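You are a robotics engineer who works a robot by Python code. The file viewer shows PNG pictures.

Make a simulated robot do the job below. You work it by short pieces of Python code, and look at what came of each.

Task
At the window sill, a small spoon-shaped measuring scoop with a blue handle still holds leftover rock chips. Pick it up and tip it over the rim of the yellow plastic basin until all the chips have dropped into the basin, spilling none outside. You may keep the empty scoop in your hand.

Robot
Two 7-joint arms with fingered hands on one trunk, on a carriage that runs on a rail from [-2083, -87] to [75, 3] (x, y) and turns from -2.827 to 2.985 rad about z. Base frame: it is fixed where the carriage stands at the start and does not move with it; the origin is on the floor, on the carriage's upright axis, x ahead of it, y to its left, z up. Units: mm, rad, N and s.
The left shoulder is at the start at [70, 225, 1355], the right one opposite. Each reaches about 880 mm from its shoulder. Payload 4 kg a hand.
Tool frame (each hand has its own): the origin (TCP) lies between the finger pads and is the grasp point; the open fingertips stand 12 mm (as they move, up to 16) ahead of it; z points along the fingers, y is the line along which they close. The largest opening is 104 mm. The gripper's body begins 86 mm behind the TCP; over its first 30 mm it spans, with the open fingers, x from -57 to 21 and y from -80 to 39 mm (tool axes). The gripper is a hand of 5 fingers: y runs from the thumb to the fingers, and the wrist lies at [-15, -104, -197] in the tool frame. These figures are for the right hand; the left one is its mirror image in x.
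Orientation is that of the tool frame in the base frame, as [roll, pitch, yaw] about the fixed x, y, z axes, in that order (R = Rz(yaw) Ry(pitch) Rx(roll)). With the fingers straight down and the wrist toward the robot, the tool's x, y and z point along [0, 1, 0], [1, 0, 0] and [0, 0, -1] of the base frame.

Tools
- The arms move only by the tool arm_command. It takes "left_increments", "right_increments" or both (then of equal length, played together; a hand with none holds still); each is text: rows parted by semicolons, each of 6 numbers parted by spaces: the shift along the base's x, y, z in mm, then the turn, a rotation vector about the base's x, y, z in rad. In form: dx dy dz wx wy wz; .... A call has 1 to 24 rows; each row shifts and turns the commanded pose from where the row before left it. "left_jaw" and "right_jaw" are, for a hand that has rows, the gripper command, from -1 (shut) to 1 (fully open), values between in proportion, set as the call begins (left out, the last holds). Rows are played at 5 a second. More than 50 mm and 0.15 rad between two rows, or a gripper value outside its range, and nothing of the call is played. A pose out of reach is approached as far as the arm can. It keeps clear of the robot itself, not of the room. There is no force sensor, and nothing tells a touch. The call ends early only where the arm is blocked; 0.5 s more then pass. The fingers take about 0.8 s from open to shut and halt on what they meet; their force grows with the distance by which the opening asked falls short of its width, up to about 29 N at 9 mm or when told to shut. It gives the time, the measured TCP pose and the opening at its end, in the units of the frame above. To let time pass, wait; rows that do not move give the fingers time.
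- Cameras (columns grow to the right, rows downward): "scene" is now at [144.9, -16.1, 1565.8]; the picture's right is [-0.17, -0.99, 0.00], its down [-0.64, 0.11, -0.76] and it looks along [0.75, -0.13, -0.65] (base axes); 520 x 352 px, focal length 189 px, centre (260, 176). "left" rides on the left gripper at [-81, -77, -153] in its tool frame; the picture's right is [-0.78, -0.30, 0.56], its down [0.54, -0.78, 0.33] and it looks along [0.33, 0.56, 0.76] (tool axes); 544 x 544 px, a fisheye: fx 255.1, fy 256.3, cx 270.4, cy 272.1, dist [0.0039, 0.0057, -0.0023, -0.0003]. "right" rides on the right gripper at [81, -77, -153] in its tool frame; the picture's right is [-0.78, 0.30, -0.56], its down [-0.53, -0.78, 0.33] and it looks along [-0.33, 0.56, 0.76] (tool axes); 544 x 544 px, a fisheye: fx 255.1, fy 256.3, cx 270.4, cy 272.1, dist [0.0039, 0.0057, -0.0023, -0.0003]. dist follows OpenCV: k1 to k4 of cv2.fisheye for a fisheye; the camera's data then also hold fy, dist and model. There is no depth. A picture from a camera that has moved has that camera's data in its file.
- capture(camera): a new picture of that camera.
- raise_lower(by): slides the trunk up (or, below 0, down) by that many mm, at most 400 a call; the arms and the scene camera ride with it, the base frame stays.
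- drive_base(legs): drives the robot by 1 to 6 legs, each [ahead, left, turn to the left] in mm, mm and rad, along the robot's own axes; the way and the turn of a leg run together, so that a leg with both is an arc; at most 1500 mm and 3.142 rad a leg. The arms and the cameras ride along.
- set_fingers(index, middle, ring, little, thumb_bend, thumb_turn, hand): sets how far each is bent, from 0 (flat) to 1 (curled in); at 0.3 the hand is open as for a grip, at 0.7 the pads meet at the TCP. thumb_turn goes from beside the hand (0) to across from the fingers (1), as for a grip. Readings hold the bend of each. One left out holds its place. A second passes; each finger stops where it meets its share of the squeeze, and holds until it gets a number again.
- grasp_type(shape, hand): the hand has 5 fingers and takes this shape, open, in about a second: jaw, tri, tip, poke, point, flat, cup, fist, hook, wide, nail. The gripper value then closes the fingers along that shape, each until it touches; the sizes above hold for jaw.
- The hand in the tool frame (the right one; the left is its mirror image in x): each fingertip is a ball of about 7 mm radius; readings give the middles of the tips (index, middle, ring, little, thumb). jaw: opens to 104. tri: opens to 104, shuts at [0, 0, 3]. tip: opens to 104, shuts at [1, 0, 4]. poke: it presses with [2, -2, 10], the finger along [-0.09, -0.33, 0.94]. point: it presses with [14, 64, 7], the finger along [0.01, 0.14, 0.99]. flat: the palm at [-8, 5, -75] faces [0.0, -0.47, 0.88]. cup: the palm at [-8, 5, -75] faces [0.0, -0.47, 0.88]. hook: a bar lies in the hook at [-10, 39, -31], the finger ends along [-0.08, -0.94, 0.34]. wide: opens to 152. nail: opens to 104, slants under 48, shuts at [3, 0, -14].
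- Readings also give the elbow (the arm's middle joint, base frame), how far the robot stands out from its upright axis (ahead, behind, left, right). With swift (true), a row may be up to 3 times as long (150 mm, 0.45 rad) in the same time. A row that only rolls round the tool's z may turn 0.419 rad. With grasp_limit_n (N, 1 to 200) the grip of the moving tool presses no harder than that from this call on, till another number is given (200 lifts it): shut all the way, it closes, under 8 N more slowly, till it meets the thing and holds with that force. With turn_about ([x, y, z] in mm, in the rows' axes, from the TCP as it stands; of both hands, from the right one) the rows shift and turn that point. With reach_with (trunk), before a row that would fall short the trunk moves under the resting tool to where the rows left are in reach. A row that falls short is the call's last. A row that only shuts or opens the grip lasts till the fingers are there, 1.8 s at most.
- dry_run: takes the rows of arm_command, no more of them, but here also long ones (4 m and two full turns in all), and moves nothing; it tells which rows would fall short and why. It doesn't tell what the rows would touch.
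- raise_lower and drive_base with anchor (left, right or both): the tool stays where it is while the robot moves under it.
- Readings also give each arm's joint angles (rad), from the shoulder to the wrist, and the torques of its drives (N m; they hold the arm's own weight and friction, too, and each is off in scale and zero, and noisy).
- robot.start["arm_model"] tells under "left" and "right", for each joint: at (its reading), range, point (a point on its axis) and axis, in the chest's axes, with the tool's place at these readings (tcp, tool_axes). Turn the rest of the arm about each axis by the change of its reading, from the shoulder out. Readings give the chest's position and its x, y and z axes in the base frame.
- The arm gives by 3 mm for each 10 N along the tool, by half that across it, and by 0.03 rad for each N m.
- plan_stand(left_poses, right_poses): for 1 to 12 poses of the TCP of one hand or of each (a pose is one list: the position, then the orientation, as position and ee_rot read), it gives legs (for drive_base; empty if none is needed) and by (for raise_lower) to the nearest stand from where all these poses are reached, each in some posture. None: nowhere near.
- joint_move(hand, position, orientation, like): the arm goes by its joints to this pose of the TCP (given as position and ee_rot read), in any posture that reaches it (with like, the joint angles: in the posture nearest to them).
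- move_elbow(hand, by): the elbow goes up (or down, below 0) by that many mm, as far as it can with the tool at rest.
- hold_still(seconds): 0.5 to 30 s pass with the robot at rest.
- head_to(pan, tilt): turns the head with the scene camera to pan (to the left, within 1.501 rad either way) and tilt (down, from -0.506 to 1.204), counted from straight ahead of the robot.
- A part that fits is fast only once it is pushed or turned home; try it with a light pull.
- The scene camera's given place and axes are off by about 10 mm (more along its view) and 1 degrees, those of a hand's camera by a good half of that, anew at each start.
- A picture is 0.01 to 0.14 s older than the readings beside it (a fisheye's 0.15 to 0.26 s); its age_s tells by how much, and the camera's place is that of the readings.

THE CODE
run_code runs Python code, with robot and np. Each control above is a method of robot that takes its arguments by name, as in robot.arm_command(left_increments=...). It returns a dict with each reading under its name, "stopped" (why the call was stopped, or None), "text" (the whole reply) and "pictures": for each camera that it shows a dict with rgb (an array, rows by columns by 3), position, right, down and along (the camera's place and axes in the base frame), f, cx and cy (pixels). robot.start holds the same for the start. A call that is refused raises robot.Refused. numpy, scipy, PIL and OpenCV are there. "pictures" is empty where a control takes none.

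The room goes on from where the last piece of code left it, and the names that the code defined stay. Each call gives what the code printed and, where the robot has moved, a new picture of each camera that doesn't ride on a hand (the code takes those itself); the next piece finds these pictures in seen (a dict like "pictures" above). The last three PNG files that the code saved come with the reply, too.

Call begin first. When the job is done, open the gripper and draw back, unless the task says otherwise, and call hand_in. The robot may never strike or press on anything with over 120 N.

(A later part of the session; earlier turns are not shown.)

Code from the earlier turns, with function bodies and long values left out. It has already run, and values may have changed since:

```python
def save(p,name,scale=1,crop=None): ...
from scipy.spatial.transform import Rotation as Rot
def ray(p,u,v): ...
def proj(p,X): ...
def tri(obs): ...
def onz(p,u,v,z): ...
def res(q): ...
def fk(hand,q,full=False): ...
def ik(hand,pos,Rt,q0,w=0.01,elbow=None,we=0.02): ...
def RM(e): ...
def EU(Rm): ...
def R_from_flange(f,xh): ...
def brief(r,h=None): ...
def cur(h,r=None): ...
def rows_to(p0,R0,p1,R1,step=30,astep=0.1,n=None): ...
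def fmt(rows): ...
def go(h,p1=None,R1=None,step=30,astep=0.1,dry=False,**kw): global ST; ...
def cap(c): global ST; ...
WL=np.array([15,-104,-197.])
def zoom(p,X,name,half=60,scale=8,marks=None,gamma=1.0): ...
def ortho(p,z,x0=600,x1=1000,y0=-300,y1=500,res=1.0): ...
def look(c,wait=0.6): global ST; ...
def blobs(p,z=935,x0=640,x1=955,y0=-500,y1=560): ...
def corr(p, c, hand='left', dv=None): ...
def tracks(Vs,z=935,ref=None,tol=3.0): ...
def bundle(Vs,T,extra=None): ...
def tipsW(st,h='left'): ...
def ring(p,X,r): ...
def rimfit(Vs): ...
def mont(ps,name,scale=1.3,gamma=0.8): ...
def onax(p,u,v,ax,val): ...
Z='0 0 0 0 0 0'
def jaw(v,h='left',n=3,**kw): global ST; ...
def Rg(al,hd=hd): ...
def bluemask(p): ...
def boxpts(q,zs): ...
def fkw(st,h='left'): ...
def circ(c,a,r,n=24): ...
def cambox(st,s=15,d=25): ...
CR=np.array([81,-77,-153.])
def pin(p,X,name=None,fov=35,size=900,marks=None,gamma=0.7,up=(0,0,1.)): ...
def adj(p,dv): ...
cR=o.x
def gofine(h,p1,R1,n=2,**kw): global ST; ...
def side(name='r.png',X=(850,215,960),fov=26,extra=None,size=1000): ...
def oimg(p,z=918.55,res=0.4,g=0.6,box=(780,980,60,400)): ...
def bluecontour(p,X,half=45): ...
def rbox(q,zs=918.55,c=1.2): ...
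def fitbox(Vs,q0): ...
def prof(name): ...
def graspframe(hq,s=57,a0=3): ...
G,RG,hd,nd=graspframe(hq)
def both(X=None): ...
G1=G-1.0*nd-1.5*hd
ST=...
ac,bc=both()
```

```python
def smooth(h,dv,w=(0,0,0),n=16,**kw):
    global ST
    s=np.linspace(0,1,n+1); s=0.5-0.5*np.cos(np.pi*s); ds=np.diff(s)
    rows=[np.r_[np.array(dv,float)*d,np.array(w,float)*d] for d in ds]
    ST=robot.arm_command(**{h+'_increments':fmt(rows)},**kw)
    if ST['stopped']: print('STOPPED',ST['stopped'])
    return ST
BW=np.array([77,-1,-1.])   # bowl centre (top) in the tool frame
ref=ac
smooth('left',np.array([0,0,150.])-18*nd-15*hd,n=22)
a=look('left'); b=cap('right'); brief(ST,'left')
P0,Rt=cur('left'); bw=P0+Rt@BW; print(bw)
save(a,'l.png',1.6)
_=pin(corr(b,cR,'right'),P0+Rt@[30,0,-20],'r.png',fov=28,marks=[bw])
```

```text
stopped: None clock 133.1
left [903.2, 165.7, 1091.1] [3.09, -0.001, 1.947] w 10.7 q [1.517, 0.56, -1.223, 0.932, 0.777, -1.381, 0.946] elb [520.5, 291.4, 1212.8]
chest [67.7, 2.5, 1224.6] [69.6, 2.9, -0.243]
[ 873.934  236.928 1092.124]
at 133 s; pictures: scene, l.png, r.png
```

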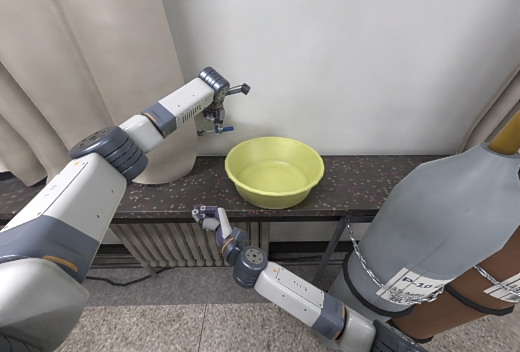

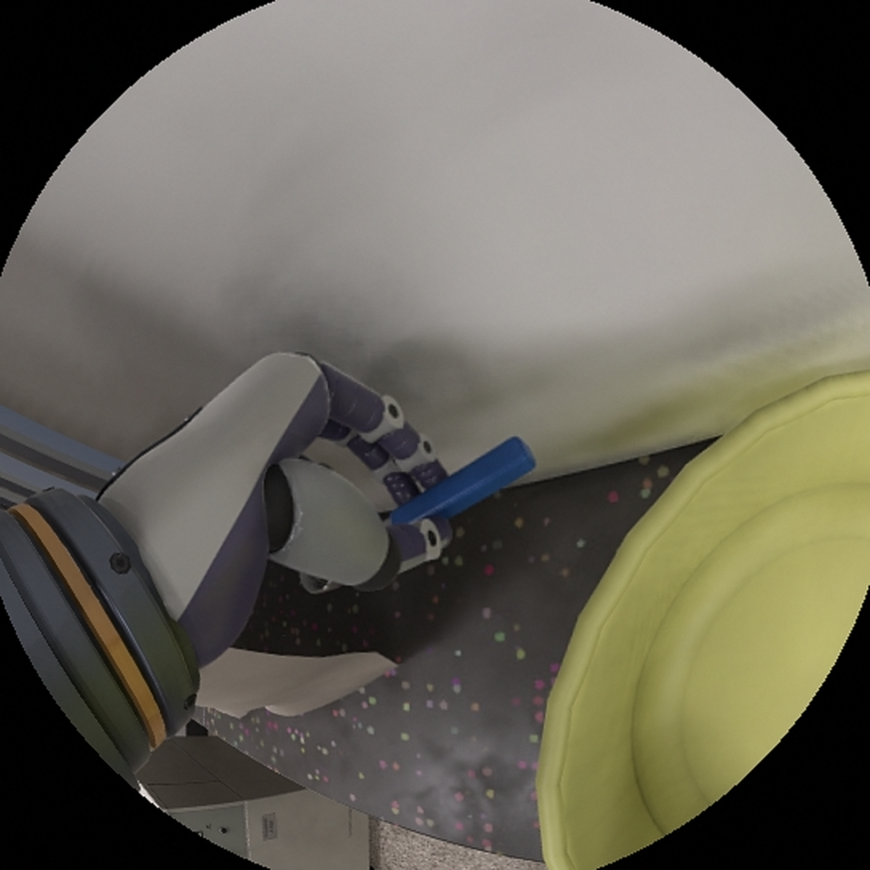

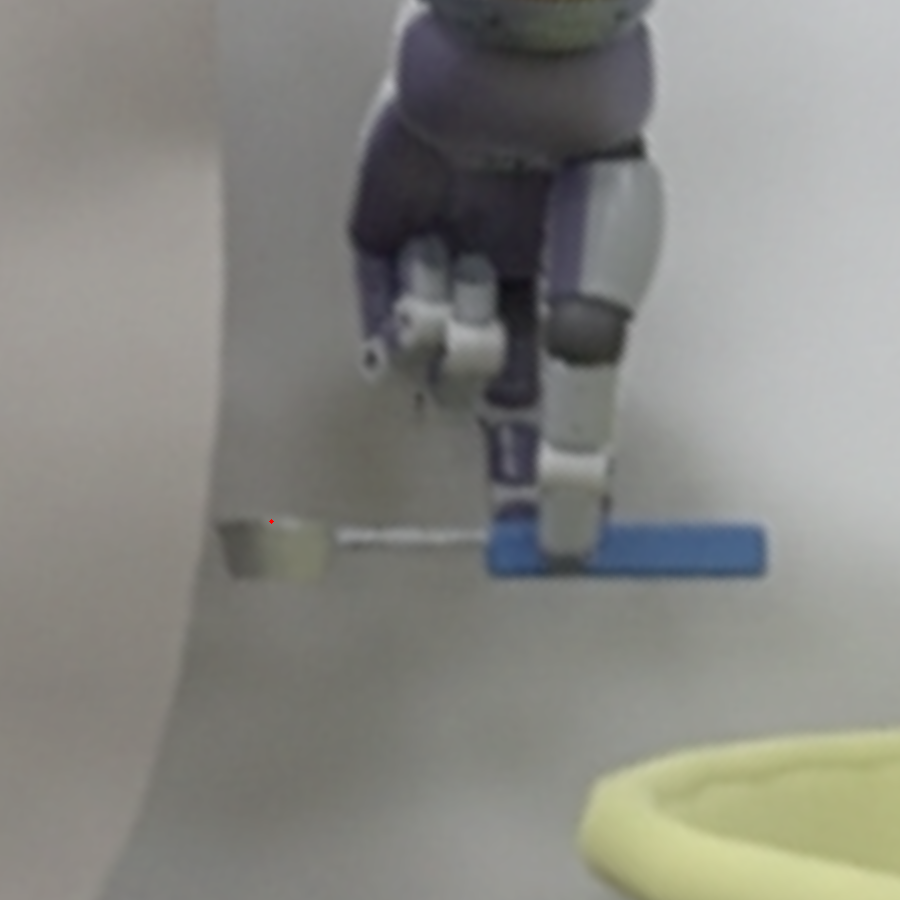

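```python
def fdir(az,el): az,el=np.radians([az,el]); return np.array([np.cos(az)*np.cos(el),np.sin(az)*np.cos(el),np.sin(el)])
go('right',[485,30,1050],R_from_flange(fdir(48,-10),[0,0,1])); brief(ST,'right')
Ro=R_from_flange(fdir(50,-30),[0,0,1]); po=np.array([455,-205,1250.])-Ro@CR; print(po,po+Ro@[-15,-104,-197])
go('right',po,Ro); brief(ST,'right')
R8=look('right'); save(R8,'r.png',1.6)
BC=np.array([771,-49.])
SPH=np.array([[15,-104,-197,48],[15,-75,-158,40],[15,-55,-130,40],[35,-20,-108,25],[-3,-20,-108,22],[42,15,-80,20],[-3,20,-85,20],[48,20,-45,12],[27,25,-35,12],[9,40,-32,10],[-8,28,-33,10],[-5,-35,-80,18],[0,-33,-50,13],[0,-28,-15,10],[-90,-88,-170,25],[-55,0,6,10],[76,0,6,19],[0,0,3,22]],float)
PROF=np.array([[0,925],[105,925],[125,945],[158,1036],[163,1045],[174,1045],[177,1032]],float)
def dbasin(X):
    r=np.linalg.norm(X[:,:2]-BC,axis=1); Pq=np.c_[r,X[:,2]]; d=np.full(len(X),1e9)
    for a,b in zip(PROF[:-1],PROF[1:]):
        t=np.clip((Pq-a)@(b-a)/((b-a)@(b-a)),0,1); d=np.minimum(d,np.linalg.norm(Pq-a-t[:,None]*(b-a),axis=1))
    return d
def clear(P0,Rt): 
    c=dbasin(P0+SPH[:,:3]@Rt.T)-SPH[:,3]; return c.min(),c.argmin()
def pourR(th,phi,az):
    d=np.cos(np.radians(phi))*hd+np.sin(np.radians(phi))*nd
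    Rt=Rot.from_rotvec(np.cross([0,0,1.],d)*np.radians(th)).as_matrix()@RG
    w=Rt@(WL-BW); a=np.radians(az)-np.arctan2(w[1],w[0])
    return Rot.from_rotvec([0,0,a]).as_matrix()@Rt
def ikw(P0,Rt,q0,h='left',**kw):
    C=np.array(ST['chest axes']).T; c=np.array(ST['chest position'])
    q,e=ik(h,C.T@(P0-c),C.T@Rt,np.array(q0),**kw); return q,e,C@fk(h,q,True)[2][3]+c
for phi in (30,45,60):
    q=ST['left_joint angles']; print('phi',phi)
    for th in range(0,131,15):
        Rt=pourR(th,phi,np.interp(th,[0,120],[195,160]))
        for z in range(1200,970,-5):
            if clear(np.r_[790,-55,z]-Rt@BW,Rt)[0]<22: break
        z+=5; P0=np.r_[790,-55,z]-Rt@BW
        q,e,el=ikw(P0,Rt,q,w=0.3)
        print(th,z,clear(P0,Rt)[1],P0.round(),(P0+Rt@WL).round(),q.round(2),round(e,1),el.round())
```

```text
stopped: None clock 135.1
right [483.6, 29.3, 1051.4] [-2.507, -1.4, 0.849] w 0.2 q [0.88, 0.606, -1.407, 2.227, -0.005, -0.545, 2.553] elb [257.6, -459.9, 1041.7]
chest [69.3, 2.0, 1224.0] [69.6, 2.9, -0.243]
[ 499.687 -104.761 1095.552] [ 399.21  -278.955 1192.562]
stopped: None clock 136.6
right [502.9, -103.4, 1094.5] [-2.492, -1.044, 0.868] w 0.2 q [1.749, 0.925, -1.922, 2.229, 1.058, -0.339, 2.112] elb [230.1, -535.8, 1269.3]
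chest [67.1, 2.2, 1234.3] [69.5, 2.9, -0.243]
phi 30
0 1070 15 [ 773. -130. 1069.] [ 665.  -88. 1260.] [ 1.45  0.27 -1.28  1.25  0.81 -1.36  0.95] 0.0 [ 528.  195. 1199.]
15 1045 15 [ 792. -130. 1061.] [ 703.  -71. 1257.] [ 1.41  0.25 -1.18  1.1   0.88 -1.34  1.11] 0.0 [ 526.  187. 1189.]
30 1020 15 [ 835. -108. 1052.] [ 723.  -62. 1240.] [ 1.37  0.22 -1.11  1.01  0.72 -1.4   1.72] 0.0 [ 524.  180. 1175.]
45 980 15 [ 851.  -64. 1026.] [ 702.  -58. 1193.] [ 1.23  0.26 -1.06  1.14  0.45 -1.52  2.43] 0.0 [ 514.  195. 1133.]
60 980 16 [ 840.  -41. 1037.] [ 662.  -49. 1171.] [ 1.12  0.32 -1.03  1.35  0.24 -1.57  2.81] 0.0 [ 502.  220. 1101.]
75 980 16 [ 825.  -30. 1044.] [ 622.  -35. 1136.] [ 0.94  0.35 -0.93  1.53 -0.05 -1.51  2.98] 0.0 [ 475.  237. 1051.]
90 1010 1 [ 811.  -22. 1076.] [ 592.  -16. 1120.] [ 0.72  0.29 -0.7   1.67 -0.36 -1.35  2.98] 0.0 [431. 232. 996.]
105 1055 1 [ 798.  -13. 1119.] [ 576.    5. 1112.] [ 0.55  0.2  -0.5   1.76 -0.58 -1.08  2.98] 0.0 [387. 213. 957.]
120 1105 0 [ 788.   -4. 1163.] [ 574.   24. 1105.] [ 0.44  0.04 -0.29  1.79 -0.71 -0.72  2.98] 0.0 [348. 173. 934.]
phi 45
0 1070 15 [ 773. -130. 1069.] [ 665.  -88. 1260.] [ 1.45  0.27 -1.28  1.25  0.81 -1.36  0.95] 0.0 [ 528.  195. 1199.]
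15 1050 15 [ 783. -131. 1063.] [ 712.  -70. 1266.] [ 1.43  0.23 -1.17  1.05  0.97 -1.36  0.93] 0.0 [ 527.  182. 1194.]
30 1030 15 [ 834. -113. 1056.] [ 752.  -59. 1257.] [ 1.43  0.16 -1.11  0.82  0.89 -1.4   1.52] 0.0 [ 525.  159. 1196.]
45 1000 15 [ 854.  -33. 1037.] [ 731.  -57. 1222.] [ 1.31  0.2  -1.03  0.98  0.55 -1.68  2.72] 0.0 [ 520.  175. 1157.]
60 980 16 [ 836.  -14. 1026.] [ 681.  -50. 1182.] [ 1.04  0.2  -0.78  1.27  0.14 -1.74  2.98] 0.0 [ 491.  185. 1077.]
75 980 16 [ 823.   -8. 1032.] [ 635.  -36. 1149.] [ 0.79  0.14 -0.57  1.49 -0.22 -1.61  2.98] 0.0 [ 443.  179. 1009.]
90 1000 1 [ 812.   -4. 1054.] [ 600.  -17. 1124.] [ 0.61  0.08 -0.44  1.64 -0.44 -1.37  2.98] 0.0 [396. 173. 966.]
105 1050 1 [ 802.    0. 1102.] [ 579.    4. 1120.] [ 0.5   0.03 -0.33  1.76 -0.56 -1.11  2.98] 0.0 [364. 164. 945.]
120 1100 1 [ 794.    6. 1147.] [ 574.   24. 1112.] [ 0.42 -0.06 -0.2   1.8  -0.61 -0.78  2.98] 0.0 [337. 144. 933.]
phi 60
0 1070 15 [ 773. -130. 1069.] [ 665.  -88. 1260.] [ 1.45  0.27 -1.28  1.25  0.81 -1.36  0.95] 0.0 [ 528.  195. 1199.]
15 1050 15 [ 769. -129. 1059.] [ 716.  -69. 1267.] [ 1.43  0.23 -1.16  1.03  1.05 -1.38  0.72] 0.0 [ 527.  180. 1196.]
30 1035 15 [ 777. -129. 1053.] [ 773.  -57. 1264.] [ 1.47  0.09 -1.07  0.63  1.2  -1.44  0.56] 0.0 [ 522.  135. 1210.]
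45 1015 15 [ 819.   11. 1041.] [ 747.  -56. 1241.] [ 1.15 -0.18 -0.07  0.87 -0.41 -1.99  2.98] 0.0 [ 478.   67. 1117.]
60 990 15 [ 814.   11. 1022.] [ 690.  -51. 1197.] [ 0.9  -0.19 -0.13  1.23 -0.5  -1.84  2.98] 0.0 [ 438.   74. 1042.]
75 980 15 [ 810.   10. 1016.] [ 641.  -37. 1154.] [ 0.69 -0.2  -0.15  1.46 -0.57 -1.6   2.98] 0.0 [393.  83. 990.]
90 1000 1 [ 805.   11. 1038.] [ 603.  -18. 1129.] [ 0.54 -0.2  -0.15  1.63 -0.61 -1.33  2.98] 0.0 [355.  92. 959.]
105 1050 1 [ 800.   12. 1087.] [ 581.    4. 1125.] [ 0.46 -0.19 -0.14  1.75 -0.59 -1.09  2.98] 0.0 [335. 100. 944.]
120 1100 1 [ 797.   14. 1133.] [ 574.   23. 1117.] [ 0.41 -0.19 -0.09  1.8  -0.54 -0.79  2.98] 0.0 [321. 103. 937.]
at 137 s; pictures: scene, r.png
```

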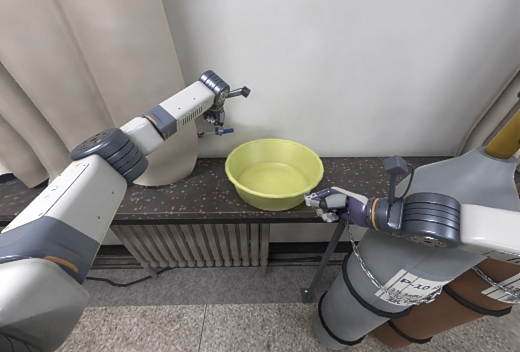

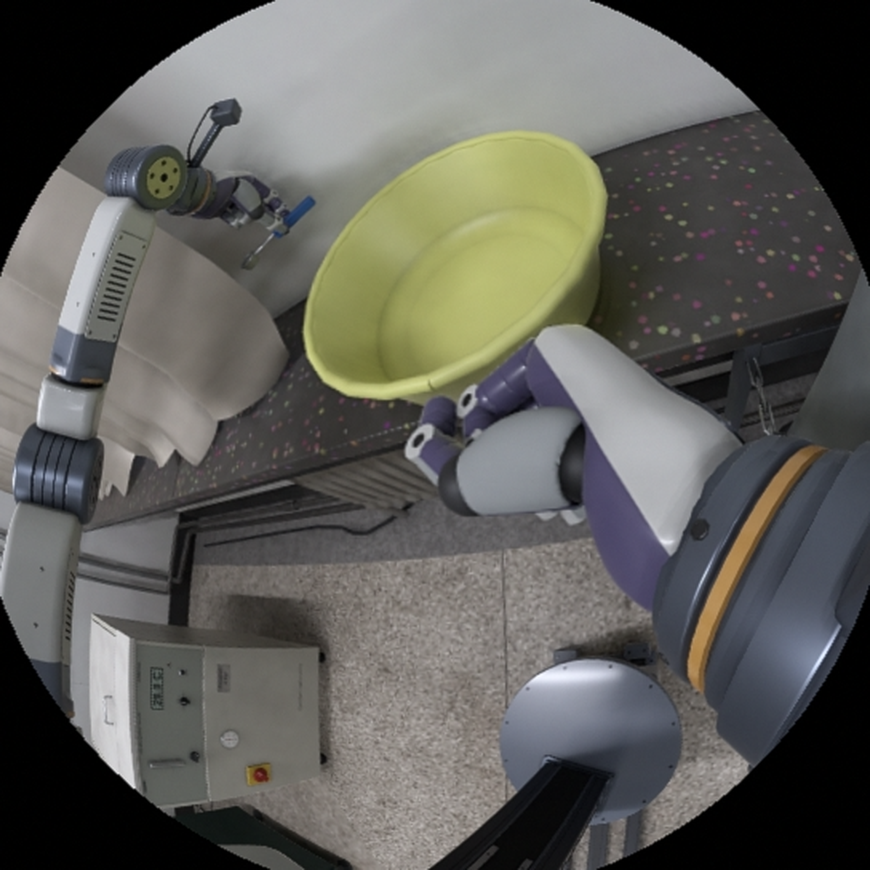

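```python
ST=robot.move_elbow(hand='right',by=-220); brief(ST)
for phi,az0,az1 in [(20,190,125),(35,190,125),(35,180,115),(0,185,135)]:
    q=ST['left_joint angles']; print('phi',phi,az0,az1)
    for th in range(0,131,15):
        Rt=pourR(th,phi,np.interp(th,[0,75],[az0,az1]))
        for z in range(1200,970,-5):
            if clear(np.r_[775,-60,z]-Rt@BW,Rt)[0]<22: break
        z+=5; P0=np.r_[775,-60,z]-Rt@BW
        q,e,el=ikw(P0,Rt,q,w=0.3,elbow=np.array([350,420,-60.]),we=0.01)
        print(th,z,clear(P0,Rt)[1],P0.round(),(P0+Rt@WL).round(),q.round(2),round(e,1),el.round())
```

```text
stopped: None clock 139.2
left [901.7, 165.4, 1091.9] [3.09, 0.0, 1.946] w 10.7 q [1.503, 0.562, -1.225, 0.937, 0.771, -1.368, 0.955] elb [517.9, 296.8, 1221.6]
right [504.3, -102.8, 1095.0] [-2.488, -1.04, 0.865] w 0.2 q [0.705, 0.709, -0.695, 2.229, 1.152, -1.047, 1.581] elb [207.2, -484.3, 1040.9]
chest [67.5, 2.2, 1234.2] [69.6, 2.9, -0.243]
phi 20 190 125
0 1080 15 [ 751. -133. 1079.] [ 648.  -82. 1270.] [ 1.46  0.31 -1.28  1.34  0.86 -1.36  0.92] 0.0 [ 529.  208. 1204.]
15 1045 15 [ 763. -134. 1063.] [ 679.  -55. 1254.] [ 1.44  0.35 -1.29  1.28  1.   -1.23  1.07] 0.0 [ 527.  222. 1198.]
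30 1000 15 [ 793. -126. 1035.] [ 692.  -36. 1213.] [ 1.41  0.39 -1.36  1.26  0.96 -1.12  1.54] 0.0 [ 525.  236. 1186.]
45 980 16 [ 810. -107. 1030.] [ 681.   -8. 1183.] [ 1.38  0.49 -1.41  1.37  0.82 -1.01  2.03] 0.0 [ 519.  269. 1177.]
60 980 16 [ 809.  -90. 1042.] [ 668.   36. 1159.] [ 1.35  0.62 -1.46  1.49  0.72 -0.78  2.32] 0.0 [ 506.  313. 1173.]
75 980 1 [ 804.  -76. 1049.] [ 672.   88. 1123.] [ 1.35  0.73 -1.57  1.51  0.63 -0.39  2.54] 0.0 [ 492.  348. 1176.]
90 1020 1 [ 802.  -56. 1092.] [ 655.  111. 1117.] [ 1.19  0.8  -1.37  1.6   0.21 -0.34  2.98] 0.0 [ 472.  372. 1145.]
105 1065 1 [ 798.  -37. 1135.] [ 646.  125. 1109.] [ 0.86  0.75 -0.92  1.64  0.09 -0.28  2.98] 0.0 [ 441.  369. 1074.]
120 1115 0 [ 794.  -19. 1178.] [ 643.  128. 1104.] [ 0.66  0.61 -0.6   1.65  0.01 -0.16  2.98] 0.0 [ 417.  340. 1020.]
phi 35 190 125
0 1080 15 [ 751. -133. 1079.] [ 648.  -82. 1270.] [ 1.46  0.31 -1.28  1.34  0.86 -1.36  0.92] 0.0 [ 529.  208. 1204.]
15 1050 15 [ 757. -133. 1065.] [ 690.  -56. 1264.] [ 1.46  0.33 -1.27  1.22  1.09 -1.27  0.91] 0.0 [ 528.  215. 1202.]
30 1015 15 [ 797. -127. 1045.] [ 720.  -44. 1238.] [ 1.45  0.31 -1.31  1.09  1.09 -1.22  1.41] 0.0 [ 528.  210. 1198.]
45 980 15 [ 829.  -93. 1024.] [ 707.  -22. 1196.] [ 1.4   0.41 -1.38  1.21  0.91 -1.18  2.19] 0.0 [ 524.  241. 1183.]
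60 980 16 [ 828.  -75. 1034.] [ 685.   21. 1175.] [ 1.36  0.56 -1.42  1.4   0.83 -0.99  2.5 ] 0.0 [ 513.  292. 1175.]
75 980 16 [ 823.  -65. 1040.] [ 681.   74. 1141.] [ 1.35  0.69 -1.5   1.47  0.82 -0.61  2.61] 0.0 [ 498.  336. 1174.]
90 1010 1 [ 818.  -47. 1072.] [ 661.  103. 1126.] [ 1.23  0.78 -1.4   1.58  0.5  -0.48  2.98] 0.0 [ 478.  365. 1153.]
105 1055 1 [ 812.  -30. 1116.] [ 648.  121. 1117.] [ 0.9   0.75 -0.95  1.64  0.34 -0.41  2.98] 0.0 [ 446.  368. 1082.]
120 1100 1 [ 806.  -16. 1155.] [ 643.  128. 1105.] [ 0.69  0.64 -0.64  1.65  0.23 -0.27  2.98] 0.0 [ 420.  346. 1027.]
phi 35 180 115
0 1075 15 [ 739. -128. 1074.] [ 646.  -60. 1265.] [ 1.44  0.37 -1.28  1.41  0.94 -1.27  0.76] 0.0 [ 527.  230. 1198.]
15 1050 15 [ 744. -129. 1065.] [ 693.  -41. 1264.] [ 1.45  0.36 -1.26  1.24  1.19 -1.23  0.72] 0.0 [ 527.  227. 1200.]
30 1015 15 [ 785. -130. 1045.] [ 723.  -35. 1238.] [ 1.44  0.33 -1.31  1.09  1.18 -1.18  1.21] 0.0 [ 528.  216. 1197.]
45 980 15 [ 823. -102. 1024.] [ 715.  -11. 1196.] [ 1.4   0.42 -1.38  1.19  1.01 -1.1   1.98] 0.0 [ 523.  246. 1183.]
60 980 16 [ 825.  -84. 1034.] [ 700.   36. 1175.] [ 1.36  0.57 -1.4   1.35  0.98 -0.88  2.24] 0.0 [ 512.  295. 1176.]
75 980 16 [ 821.  -73. 1040.] [ 706.   89. 1141.] [ 1.35  0.68 -1.49  1.37  1.2  -0.51  2.14] 0.0 [ 499.  332. 1174.]
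90 1010 1 [ 820.  -54. 1072.] [ 691.  120. 1126.] [ 1.34  0.78 -1.54  1.46  1.02 -0.25  2.49] 0.0 [ 486.  362. 1176.]
105 1055 1 [ 817.  -37. 1116.] [ 681.  141. 1117.] [ 1.2   0.83 -1.36  1.5   0.57 -0.1   2.98] 0.0 [ 469.  379. 1150.]
120 1100 1 [ 814.  -22. 1155.] [ 678.  148. 1105.] [ 0.94  0.78 -0.99  1.51  0.5  -0.    2.98] 0.0 [ 449.  373. 1092.]
phi 0 185 135
0 1075 15 [ 745. -131. 1074.] [ 646.  -71. 1265.] [ 1.45  0.34 -1.29  1.38  0.89 -1.31  0.85] 0.0 [ 528.  220. 1200.]
15 1040 15 [ 763. -134. 1059.] [ 662.  -50. 1240.] [ 1.42  0.39 -1.31  1.37  0.9  -1.18  1.16] 0.0 [ 526.  236. 1191.]
30 990 15 [ 782. -127. 1028.] [ 659.  -29. 1186.] [ 1.38  0.46 -1.42  1.43  0.76 -1.02  1.65] 0.0 [ 520.  261. 1177.]
45 980 16 [ 789. -113. 1034.] [ 644.    1. 1158.] [ 1.36  0.56 -1.48  1.54  0.56 -0.89  2.08] 0.0 [ 512.  294. 1173.]
60 980 16 [ 786.  -98. 1046.] [ 631.   41. 1129.] [ 1.35  0.67 -1.57  1.63  0.29 -0.69  2.5 ] 0.0 [ 500.  330. 1173.]
75 1005 1 [ 780.  -80. 1079.] [ 632.   83. 1114.] [ 1.34  0.78 -1.61  1.67 -0.1  -0.48  2.98] 0.0 [ 485.  362. 1176.]
90 1045 1 [ 776.  -61. 1122.] [ 618.   97. 1107.] [ 0.95  0.77 -1.1   1.73 -0.28 -0.46  2.98] 0.0 [ 451.  370. 1093.]
105 1090 0 [ 771.  -41. 1165.] [ 613.  102. 1101.] [ 0.66  0.62 -0.68  1.75 -0.44 -0.35  2.98] 0.0 [ 414.  341. 1018.]
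120 1145 0 [ 766.  -23. 1212.] [ 615.  100. 1104.] [ 0.53  0.4  -0.39  1.74 -0.53 -0.19  2.98] 0.1 [389. 285. 970.]
at 139 s; pictures: scene
```

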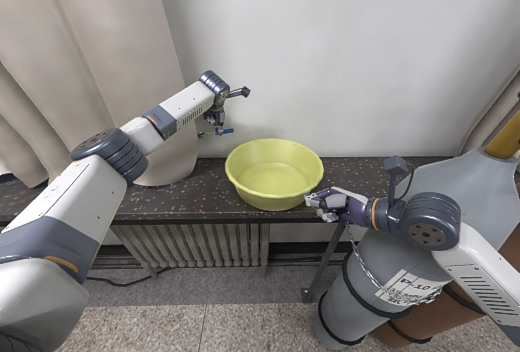

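```python
smooth('left',[-30,-130,0],n=16); brief(ST,'left')
def smooth_to(h,P1,R1,n=16,about=None):
    P0,R0=cur(h); w=Rot.from_matrix(R1@R0.T).as_rotvec()
    if about is None: return smooth(h,np.array(P1)-P0,w,n)
    return smooth(h,np.array(P1)-(P0+R0@about),w,n,turn_about=[float(x) for x in R0@about])
smooth_to('left',[778,-55,1088],pourR(0,35,180),n=24,about=BW)
a=look('left'); b=cap('right'); brief(ST)
P0,Rt=cur('left'); bw=P0+Rt@BW; print(bw,Rt.T@[0,0,-1])
save(a,'l.png',1.6)
_=pin(corr(b,cR,'right'),bw,'r.png',fov=40,marks=[bw])
for phi,az0,az1 in [(35,180,105),(35,180,97),(45,180,100)]:
    q=ST['left_joint angles']; print('phi',phi,az0,az1)
    for th in range(0,131,15):
        Rt=pourR(th,phi,np.interp(th,[0,75],[az0,az1]))
        for z in range(1200,970,-5):
            if clear(np.r_[778,-65,z]-Rt@BW,Rt)[0]<22: break
        z+=5; P0=np.r_[778,-65,z]-Rt@BW
        q,e,el=ikw(P0,Rt,q,w=0.3,elbow=np.array([350,420,-60.]),we=0.01)
        print(th,z,clear(P0,Rt)[1],P0.round(),(P0+Rt@WL).round(),q.round(2),round(e,1),el.round())
```

```text
stopped: None clock 142.7
left [873.8, 35.2, 1091.0] [3.09, -0.001, 1.948] w 10.7 q [1.501, 0.344, -1.243, 0.941, 0.696, -1.487, 1.14] elb [530.8, 221.2, 1222.7]
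chest [68.3, 1.4, 1238.5] [69.6, 2.9, -0.243]
stopped: None clock 148.4
left [742.4, -121.9, 1087.3] [3.094, 0.001, 1.071] w 8.6 q [1.419, 0.374, -1.211, 1.412, 0.922, -1.314, 0.723] elb [526.9, 230.2, 1195.8]
right [504.2, -102.7, 1095.1] [-2.491, -1.041, 0.867] w 0.2 q [0.695, 0.71, -0.698, 2.227, 1.145, -1.038, 1.576] elb [207.2, -481.7, 1044.0]
chest [68.6, 1.3, 1238.8] [69.6, 2.9, -0.243]
[ 778.384  -53.816 1088.174] [ 0.001 -0.048  0.999]
phi 35 180 105
0 1080 15 [ 742. -133. 1079.] [ 649.  -65. 1270.] [ 1.44  0.36 -1.28  1.4   0.94 -1.27  0.76] 0.0 [ 528.  225. 1203.]
15 1050 15 [ 745. -133. 1065.] [ 696.  -43. 1264.] [ 1.45  0.36 -1.27  1.23  1.21 -1.21  0.68] 0.0 [ 529.  224. 1204.]
30 1020 15 [ 784. -136. 1050.] [ 728.  -36. 1243.] [ 1.45  0.32 -1.3   1.07  1.23 -1.16  1.13] 0.0 [ 529.  212. 1203.]
45 980 15 [ 821. -112. 1024.] [ 723.  -10. 1196.] [ 1.4   0.41 -1.38  1.16  1.08 -1.04  1.84] 0.0 [ 525.  242. 1187.]
60 980 16 [ 824.  -96. 1034.] [ 717.   40. 1175.] [ 1.36  0.55 -1.41  1.27  1.15 -0.8   2.  ] 0.0 [ 515.  289. 1180.]
75 980 16 [ 821.  -86. 1040.] [ 736.   94. 1141.] [ 1.34  0.63 -1.47  1.22  1.67 -0.51  1.58] 0.0 [ 506.  315. 1176.]
90 1005 1 [ 823.  -67. 1067.] [ 727.  127. 1121.] [ 1.33  0.72 -1.53  1.28  2.1  -0.28  1.34] 0.0 [ 495.  342. 1176.]
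105 1055 1 [ 823.  -50. 1116.] [ 721.  149. 1117.] [ 1.27  0.77 -1.44  1.32  2.81 -0.22  0.75] 0.0 [ 483.  360. 1164.]
120 1100 1 [ 823.  -34. 1155.] [ 719.  157. 1105.] [ 1.01  0.72 -1.03  1.32  2.84 -0.29  0.66] 0.0 [ 465.  354. 1105.]
phi 35 180 97
0 1080 15 [ 742. -133. 1079.] [ 649.  -65. 1270.] [ 1.44  0.36 -1.28  1.4   0.94 -1.27  0.76] 0.0 [ 528.  225. 1203.]
15 1050 15 [ 743. -132. 1065.] [ 697.  -41. 1264.] [ 1.44  0.36 -1.27  1.23  1.23 -1.21  0.65] 0.0 [ 528.  226. 1204.]
30 1020 15 [ 780. -136. 1050.] [ 730.  -34. 1243.] [ 1.45  0.33 -1.3   1.07  1.26 -1.16  1.06] 0.0 [ 529.  213. 1203.]
45 980 15 [ 817. -115. 1024.] [ 728.   -6. 1196.] [ 1.4   0.41 -1.38  1.14  1.14 -1.01  1.73] 0.0 [ 525.  243. 1187.]
60 980 16 [ 820. -100. 1034.] [ 729.   46. 1175.] [ 1.37  0.54 -1.4   1.22  1.3  -0.78  1.78] 0.0 [ 516.  286. 1181.]
75 980 16 [ 818.  -92. 1040.] [ 758.   98. 1141.] [ 1.34  0.58 -1.44  1.09  1.96 -0.61  1.2 ] 0.0 [ 510.  300. 1174.]
90 1005 1 [ 822.  -74. 1067.] [ 754.  132. 1121.] [ 1.33  0.66 -1.51  1.13  2.46 -0.46  0.93] 0.0 [ 502.  324. 1173.]
105 1055 1 [ 825.  -56. 1116.] [ 751.  155. 1117.] [ 1.27  0.71 -1.41  1.15  2.84 -0.46  0.68] 0.0 [ 493.  340. 1162.]
120 1100 1 [ 827.  -41. 1155.] [ 750.  163. 1105.] [ 1.07  0.67 -1.06  1.15  2.84 -0.53  0.67] 0.0 [ 479.  335. 1114.]
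phi 45 180 100
0 1080 15 [ 742. -133. 1079.] [ 649.  -65. 1270.] [ 1.44  0.36 -1.28  1.4   0.94 -1.27  0.76] 0.0 [ 528.  225. 1203.]
15 1055 15 [ 738. -129. 1068.] [ 702.  -43. 1271.] [ 1.45  0.35 -1.25  1.2   1.28 -1.25  0.53] 0.0 [ 529.  220. 1207.]
30 1030 15 [ 777. -137. 1056.] [ 746.  -45. 1257.] [ 1.48  0.26 -1.29  0.93  1.33 -1.25  0.92] 0.0 [ 530.  189. 1213.]
45 1000 15 [ 836.  -99. 1037.] [ 738.  -21. 1222.] [ 1.43  0.35 -1.34  1.05  1.08 -1.21  2.01] 0.0 [ 528.  220. 1197.]
60 980 16 [ 836.  -86. 1026.] [ 730.   33. 1182.] [ 1.37  0.51 -1.39  1.19  1.17 -0.93  2.14] 0.0 [ 519.  274. 1182.]
75 980 16 [ 832.  -83. 1032.] [ 751.   89. 1149.] [ 1.35  0.58 -1.44  1.13  1.68 -0.65  1.69] 0.0 [ 511.  300. 1176.]
90 1000 1 [ 833.  -67. 1054.] [ 744.  126. 1124.] [ 1.34  0.67 -1.51  1.18  2.11 -0.42  1.46] 0.0 [ 501.  328. 1175.]
105 1050 1 [ 833.  -52. 1102.] [ 740.  151. 1120.] [ 1.31  0.73 -1.49  1.22  2.69 -0.35  1.02] 0.0 [ 492.  347. 1172.]
120 1100 1 [ 833.  -38. 1147.] [ 738.  161. 1112.] [ 1.12  0.72 -1.17  1.22  2.84 -0.4   0.86] 0.0 [ 478.  349. 1129.]
at 148 s; pictures: scene, l.png, r.png
```

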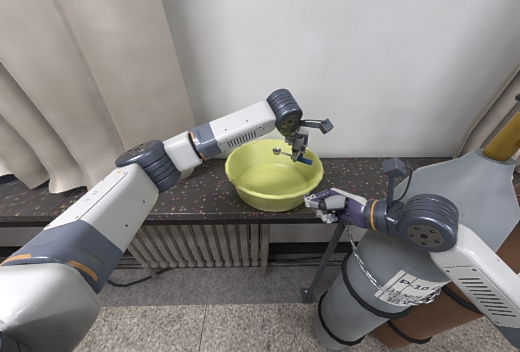

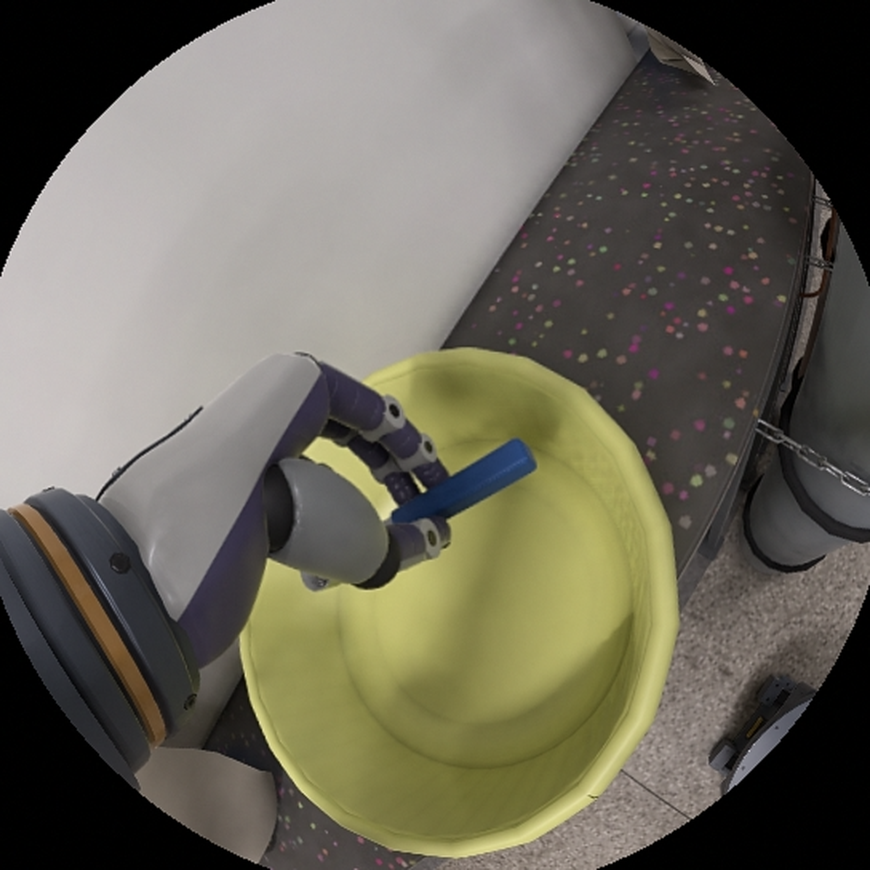

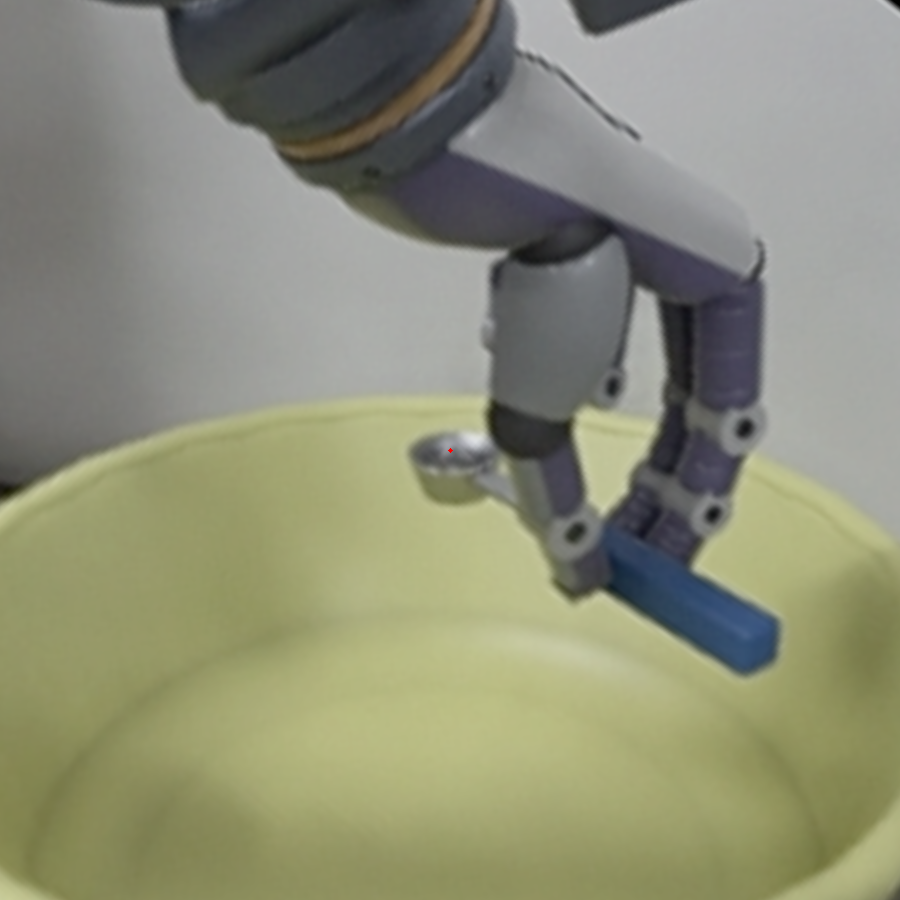

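```python
def pourpose(th):
    Rt=pourR(th,35,np.interp(th,[0,75],[180,110]))
    z=np.interp(th,[0,15,30,45,60,75,90,105,120,135],[1088,1058,1025,995,990,990,1012,1058,1105,1155])
    return np.array([778,np.interp(th,[0,45],[-55,-68]),z]),Rt
def pourrows(ths):
    P0,R0=cur('left'); about=R0@BW; B=P0+about; rows=[]
    for th in ths:
        B1,R1_=pourpose(th); rows.append(np.r_[B1-B,Rot.from_matrix(R1_@R0.T).as_rotvec()]); B,R0=B1,R1_
    return rows,[float(x) for x in about]
ths=np.arange(5,121,5)
print([round(clear(pourpose(t)[0]-pourpose(t)[1]@BW,pourpose(t)[1])[0]) for t in ths])
rows,about=pourrows(ths); print(max(np.linalg.norm(r[3:]) for r in rows))
print(robot.dry_run(left_increments=fmt(rows),turn_about=about)['text'])
print(ST['left_fingertips'])
```

```text
[35, 34, 33, 31, 29, 27, 26, 27, 29, 36, 43, 43, 43, 44, 44, 48, 39, 30, 29, 29, 28, 28, 28, 26]
0.2679094429527718
every row is in reach
left fingertips at the last pose, as now bent (base frame): [[833.0, -35.0, 1163.0], [824.0, -43.0, 1149.0], [792.0, 12.0, 1114.0], [785.0, 11.0, 1103.0], [807.0, -35.0, 1168.0]]
[[-9.0, 10.8, 4.2], [9.0, 11.5, 3.4], [24.6, -6.0, -66.2], [36.8, -5.5, -71.1], [1.6, -13.3, 3.0]]
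at 148 s; pictures: scene
```

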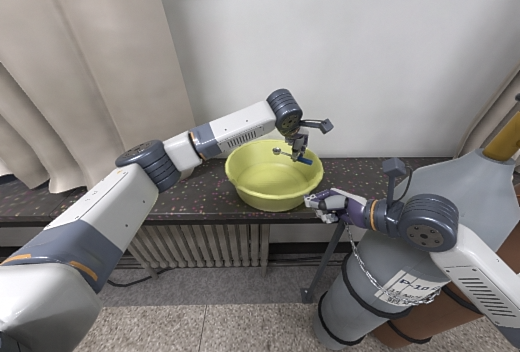

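```python
def pour(t0,t1,n=24):
    global ST
    rows,about=pourrows(np.linspace(t0,t1,n+1)[1:])
    ST=robot.arm_command(left_increments=fmt(rows),turn_about=about)
    a=look('left'); b=cap('right'); brief(ST,'left')
    P0,Rt=cur('left'); bw=P0+Rt@BW; g=Rt.T@[0,0,-1]
    print('bowl',bw,'tilt',np.degrees(np.arccos(g@(RG.T@[0,0,-1]))),'clear',clear(P0,Rt),ST['left_fingertips'])
    save(a,'l.png',1.6); pin(corr(b,cR,'right'),[778,-50,1030],'r.png',fov=55)
    return a,b
a,b=pour(0,36)
```

```text
stopped: None clock 154.6
left [805.6, -124.7, 1050.7] [-2.805, 0.502, 2.003] w 10.7 q [1.314, 0.297, -1.065, 1.096, 0.934, -1.276, 1.442] elb [520.7, 205.0, 1164.4]
chest [68.6, 2.4, 1239.5] [69.6, 2.9, -0.243]
bowl [ 776.512  -63.107 1014.766] tilt 35.79212147978613 clear (np.float64(29.621243593547845), np.int64(15)) [[-8.6, 11.7, 4.3], [8.7, 11.4, 2.7], [24.6, -6.0, -66.2], [36.8, -5.5, -71.1], [-0.3, -12.6, 3.1]]
at 155 s; pictures: scene, l.png, r.png
```

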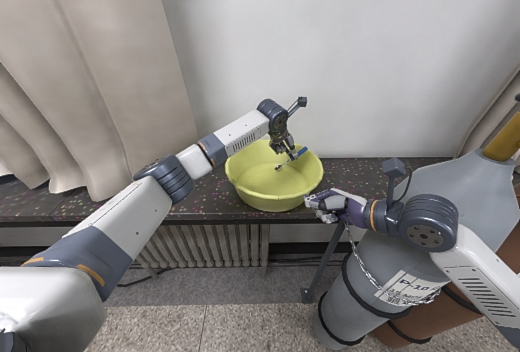

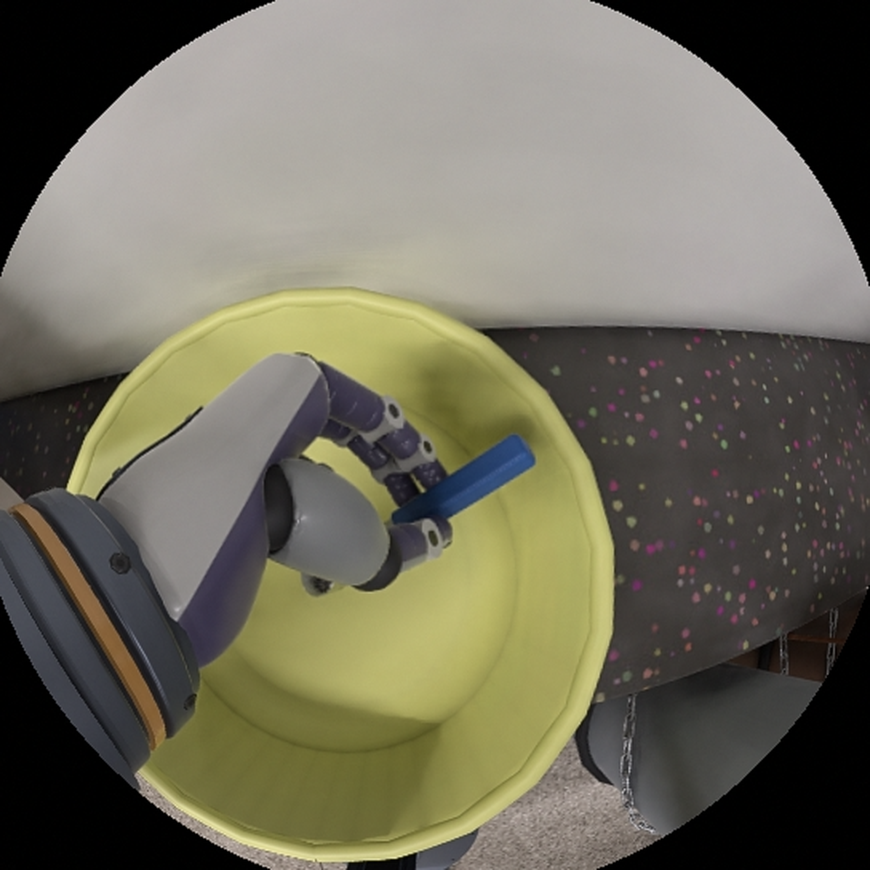

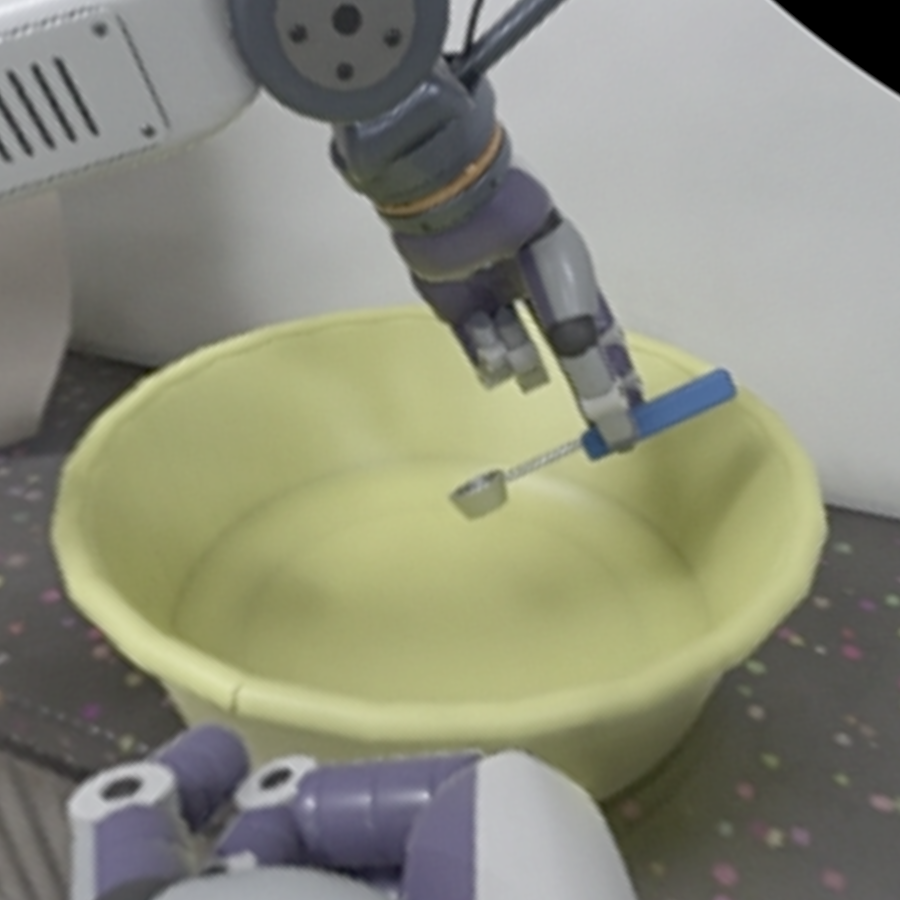

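```python
a,b=pour(36,78)
```

```text
stopped: None clock 160.7
left [823.0, -85.3, 1054.1] [-1.973, 0.93, 2.865] w 10.7 q [0.981, 0.513, -0.801, 1.297, 1.126, -0.798, 1.719] elb [479.2, 294.2, 1081.1]
chest [68.6, 2.3, 1239.4] [69.6, 2.9, -0.243]
bowl [777.849 -71.933 993.159] tilt 78.17587263860997 clear (np.float64(47.77276217590361), np.int64(16)) [[-8.6, 11.7, 4.3], [8.7, 11.4, 2.7], [24.6, -6.0, -66.2], [36.8, -5.5, -71.1], [-0.3, -12.6, 3.1]]
at 162 s; pictures: scene, l.png, r.png
```

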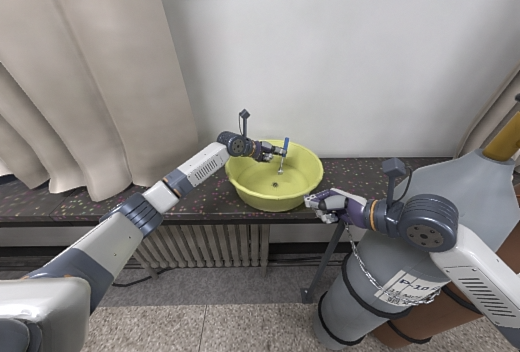

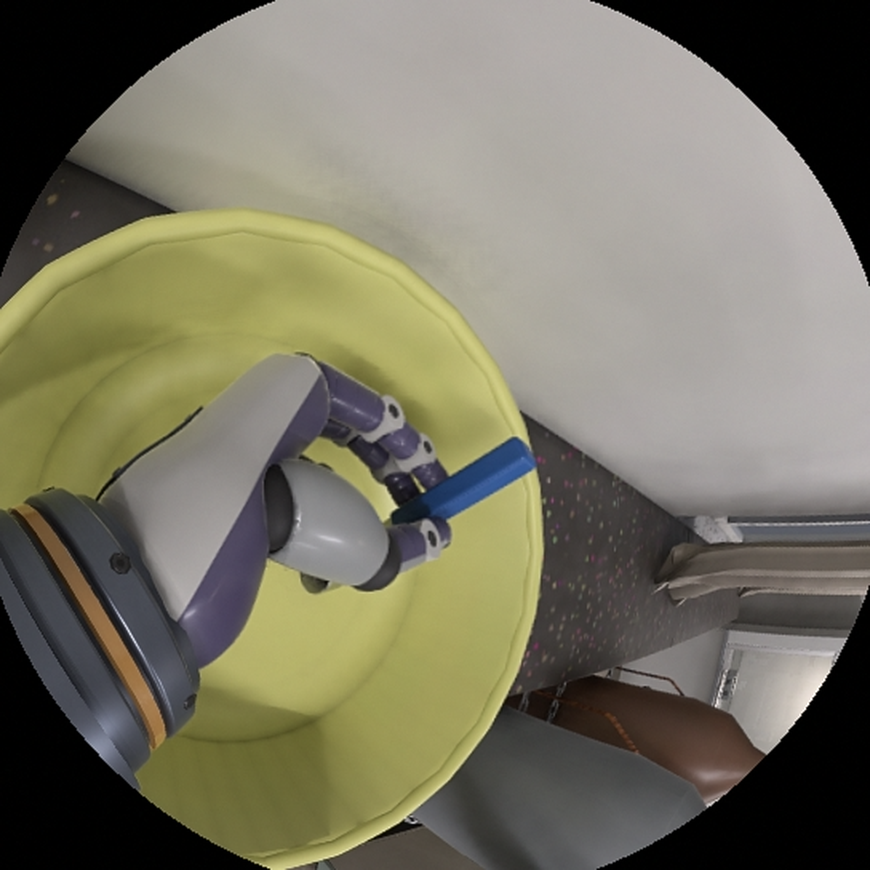

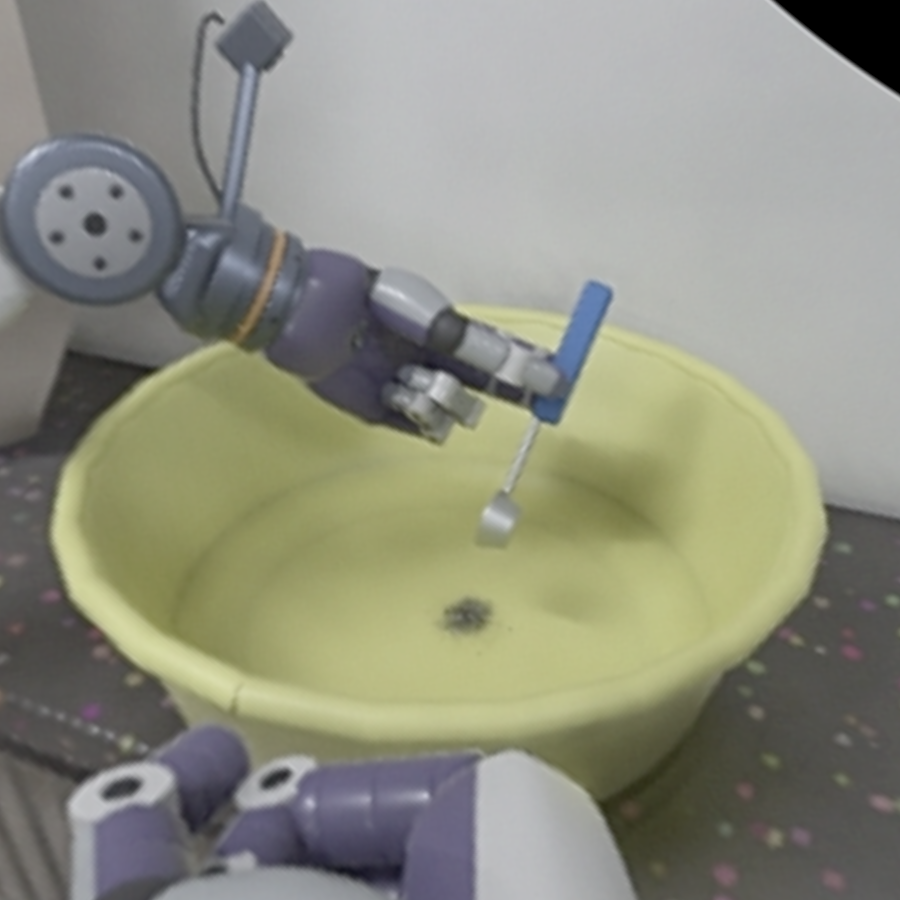

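```python
a,b=pour(78,104)
```

```text
stopped: None clock 167.6
left [822.5, -50.3, 1115.3] [-1.209, 0.918, -2.717] w 10.7 q [0.794, 0.55, -0.585, 1.398, 1.375, -0.534, 1.662] elb [447.3, 314.1, 1044.1]
chest [68.6, 2.3, 1239.4] [69.6, 2.9, -0.243]
bowl [ 778.93   -68.583 1054.485] tilt 104.14830128709988 clear (np.float64(27.6065917511703), np.int64(1)) [[-8.6, 11.7, 4.3], [8.7, 11.4, 2.7], [24.6, -6.0, -66.2], [36.8, -5.5, -71.1], [-0.3, -12.6, 3.1]]
at 168 s; pictures: scene, l.png, r.png
```

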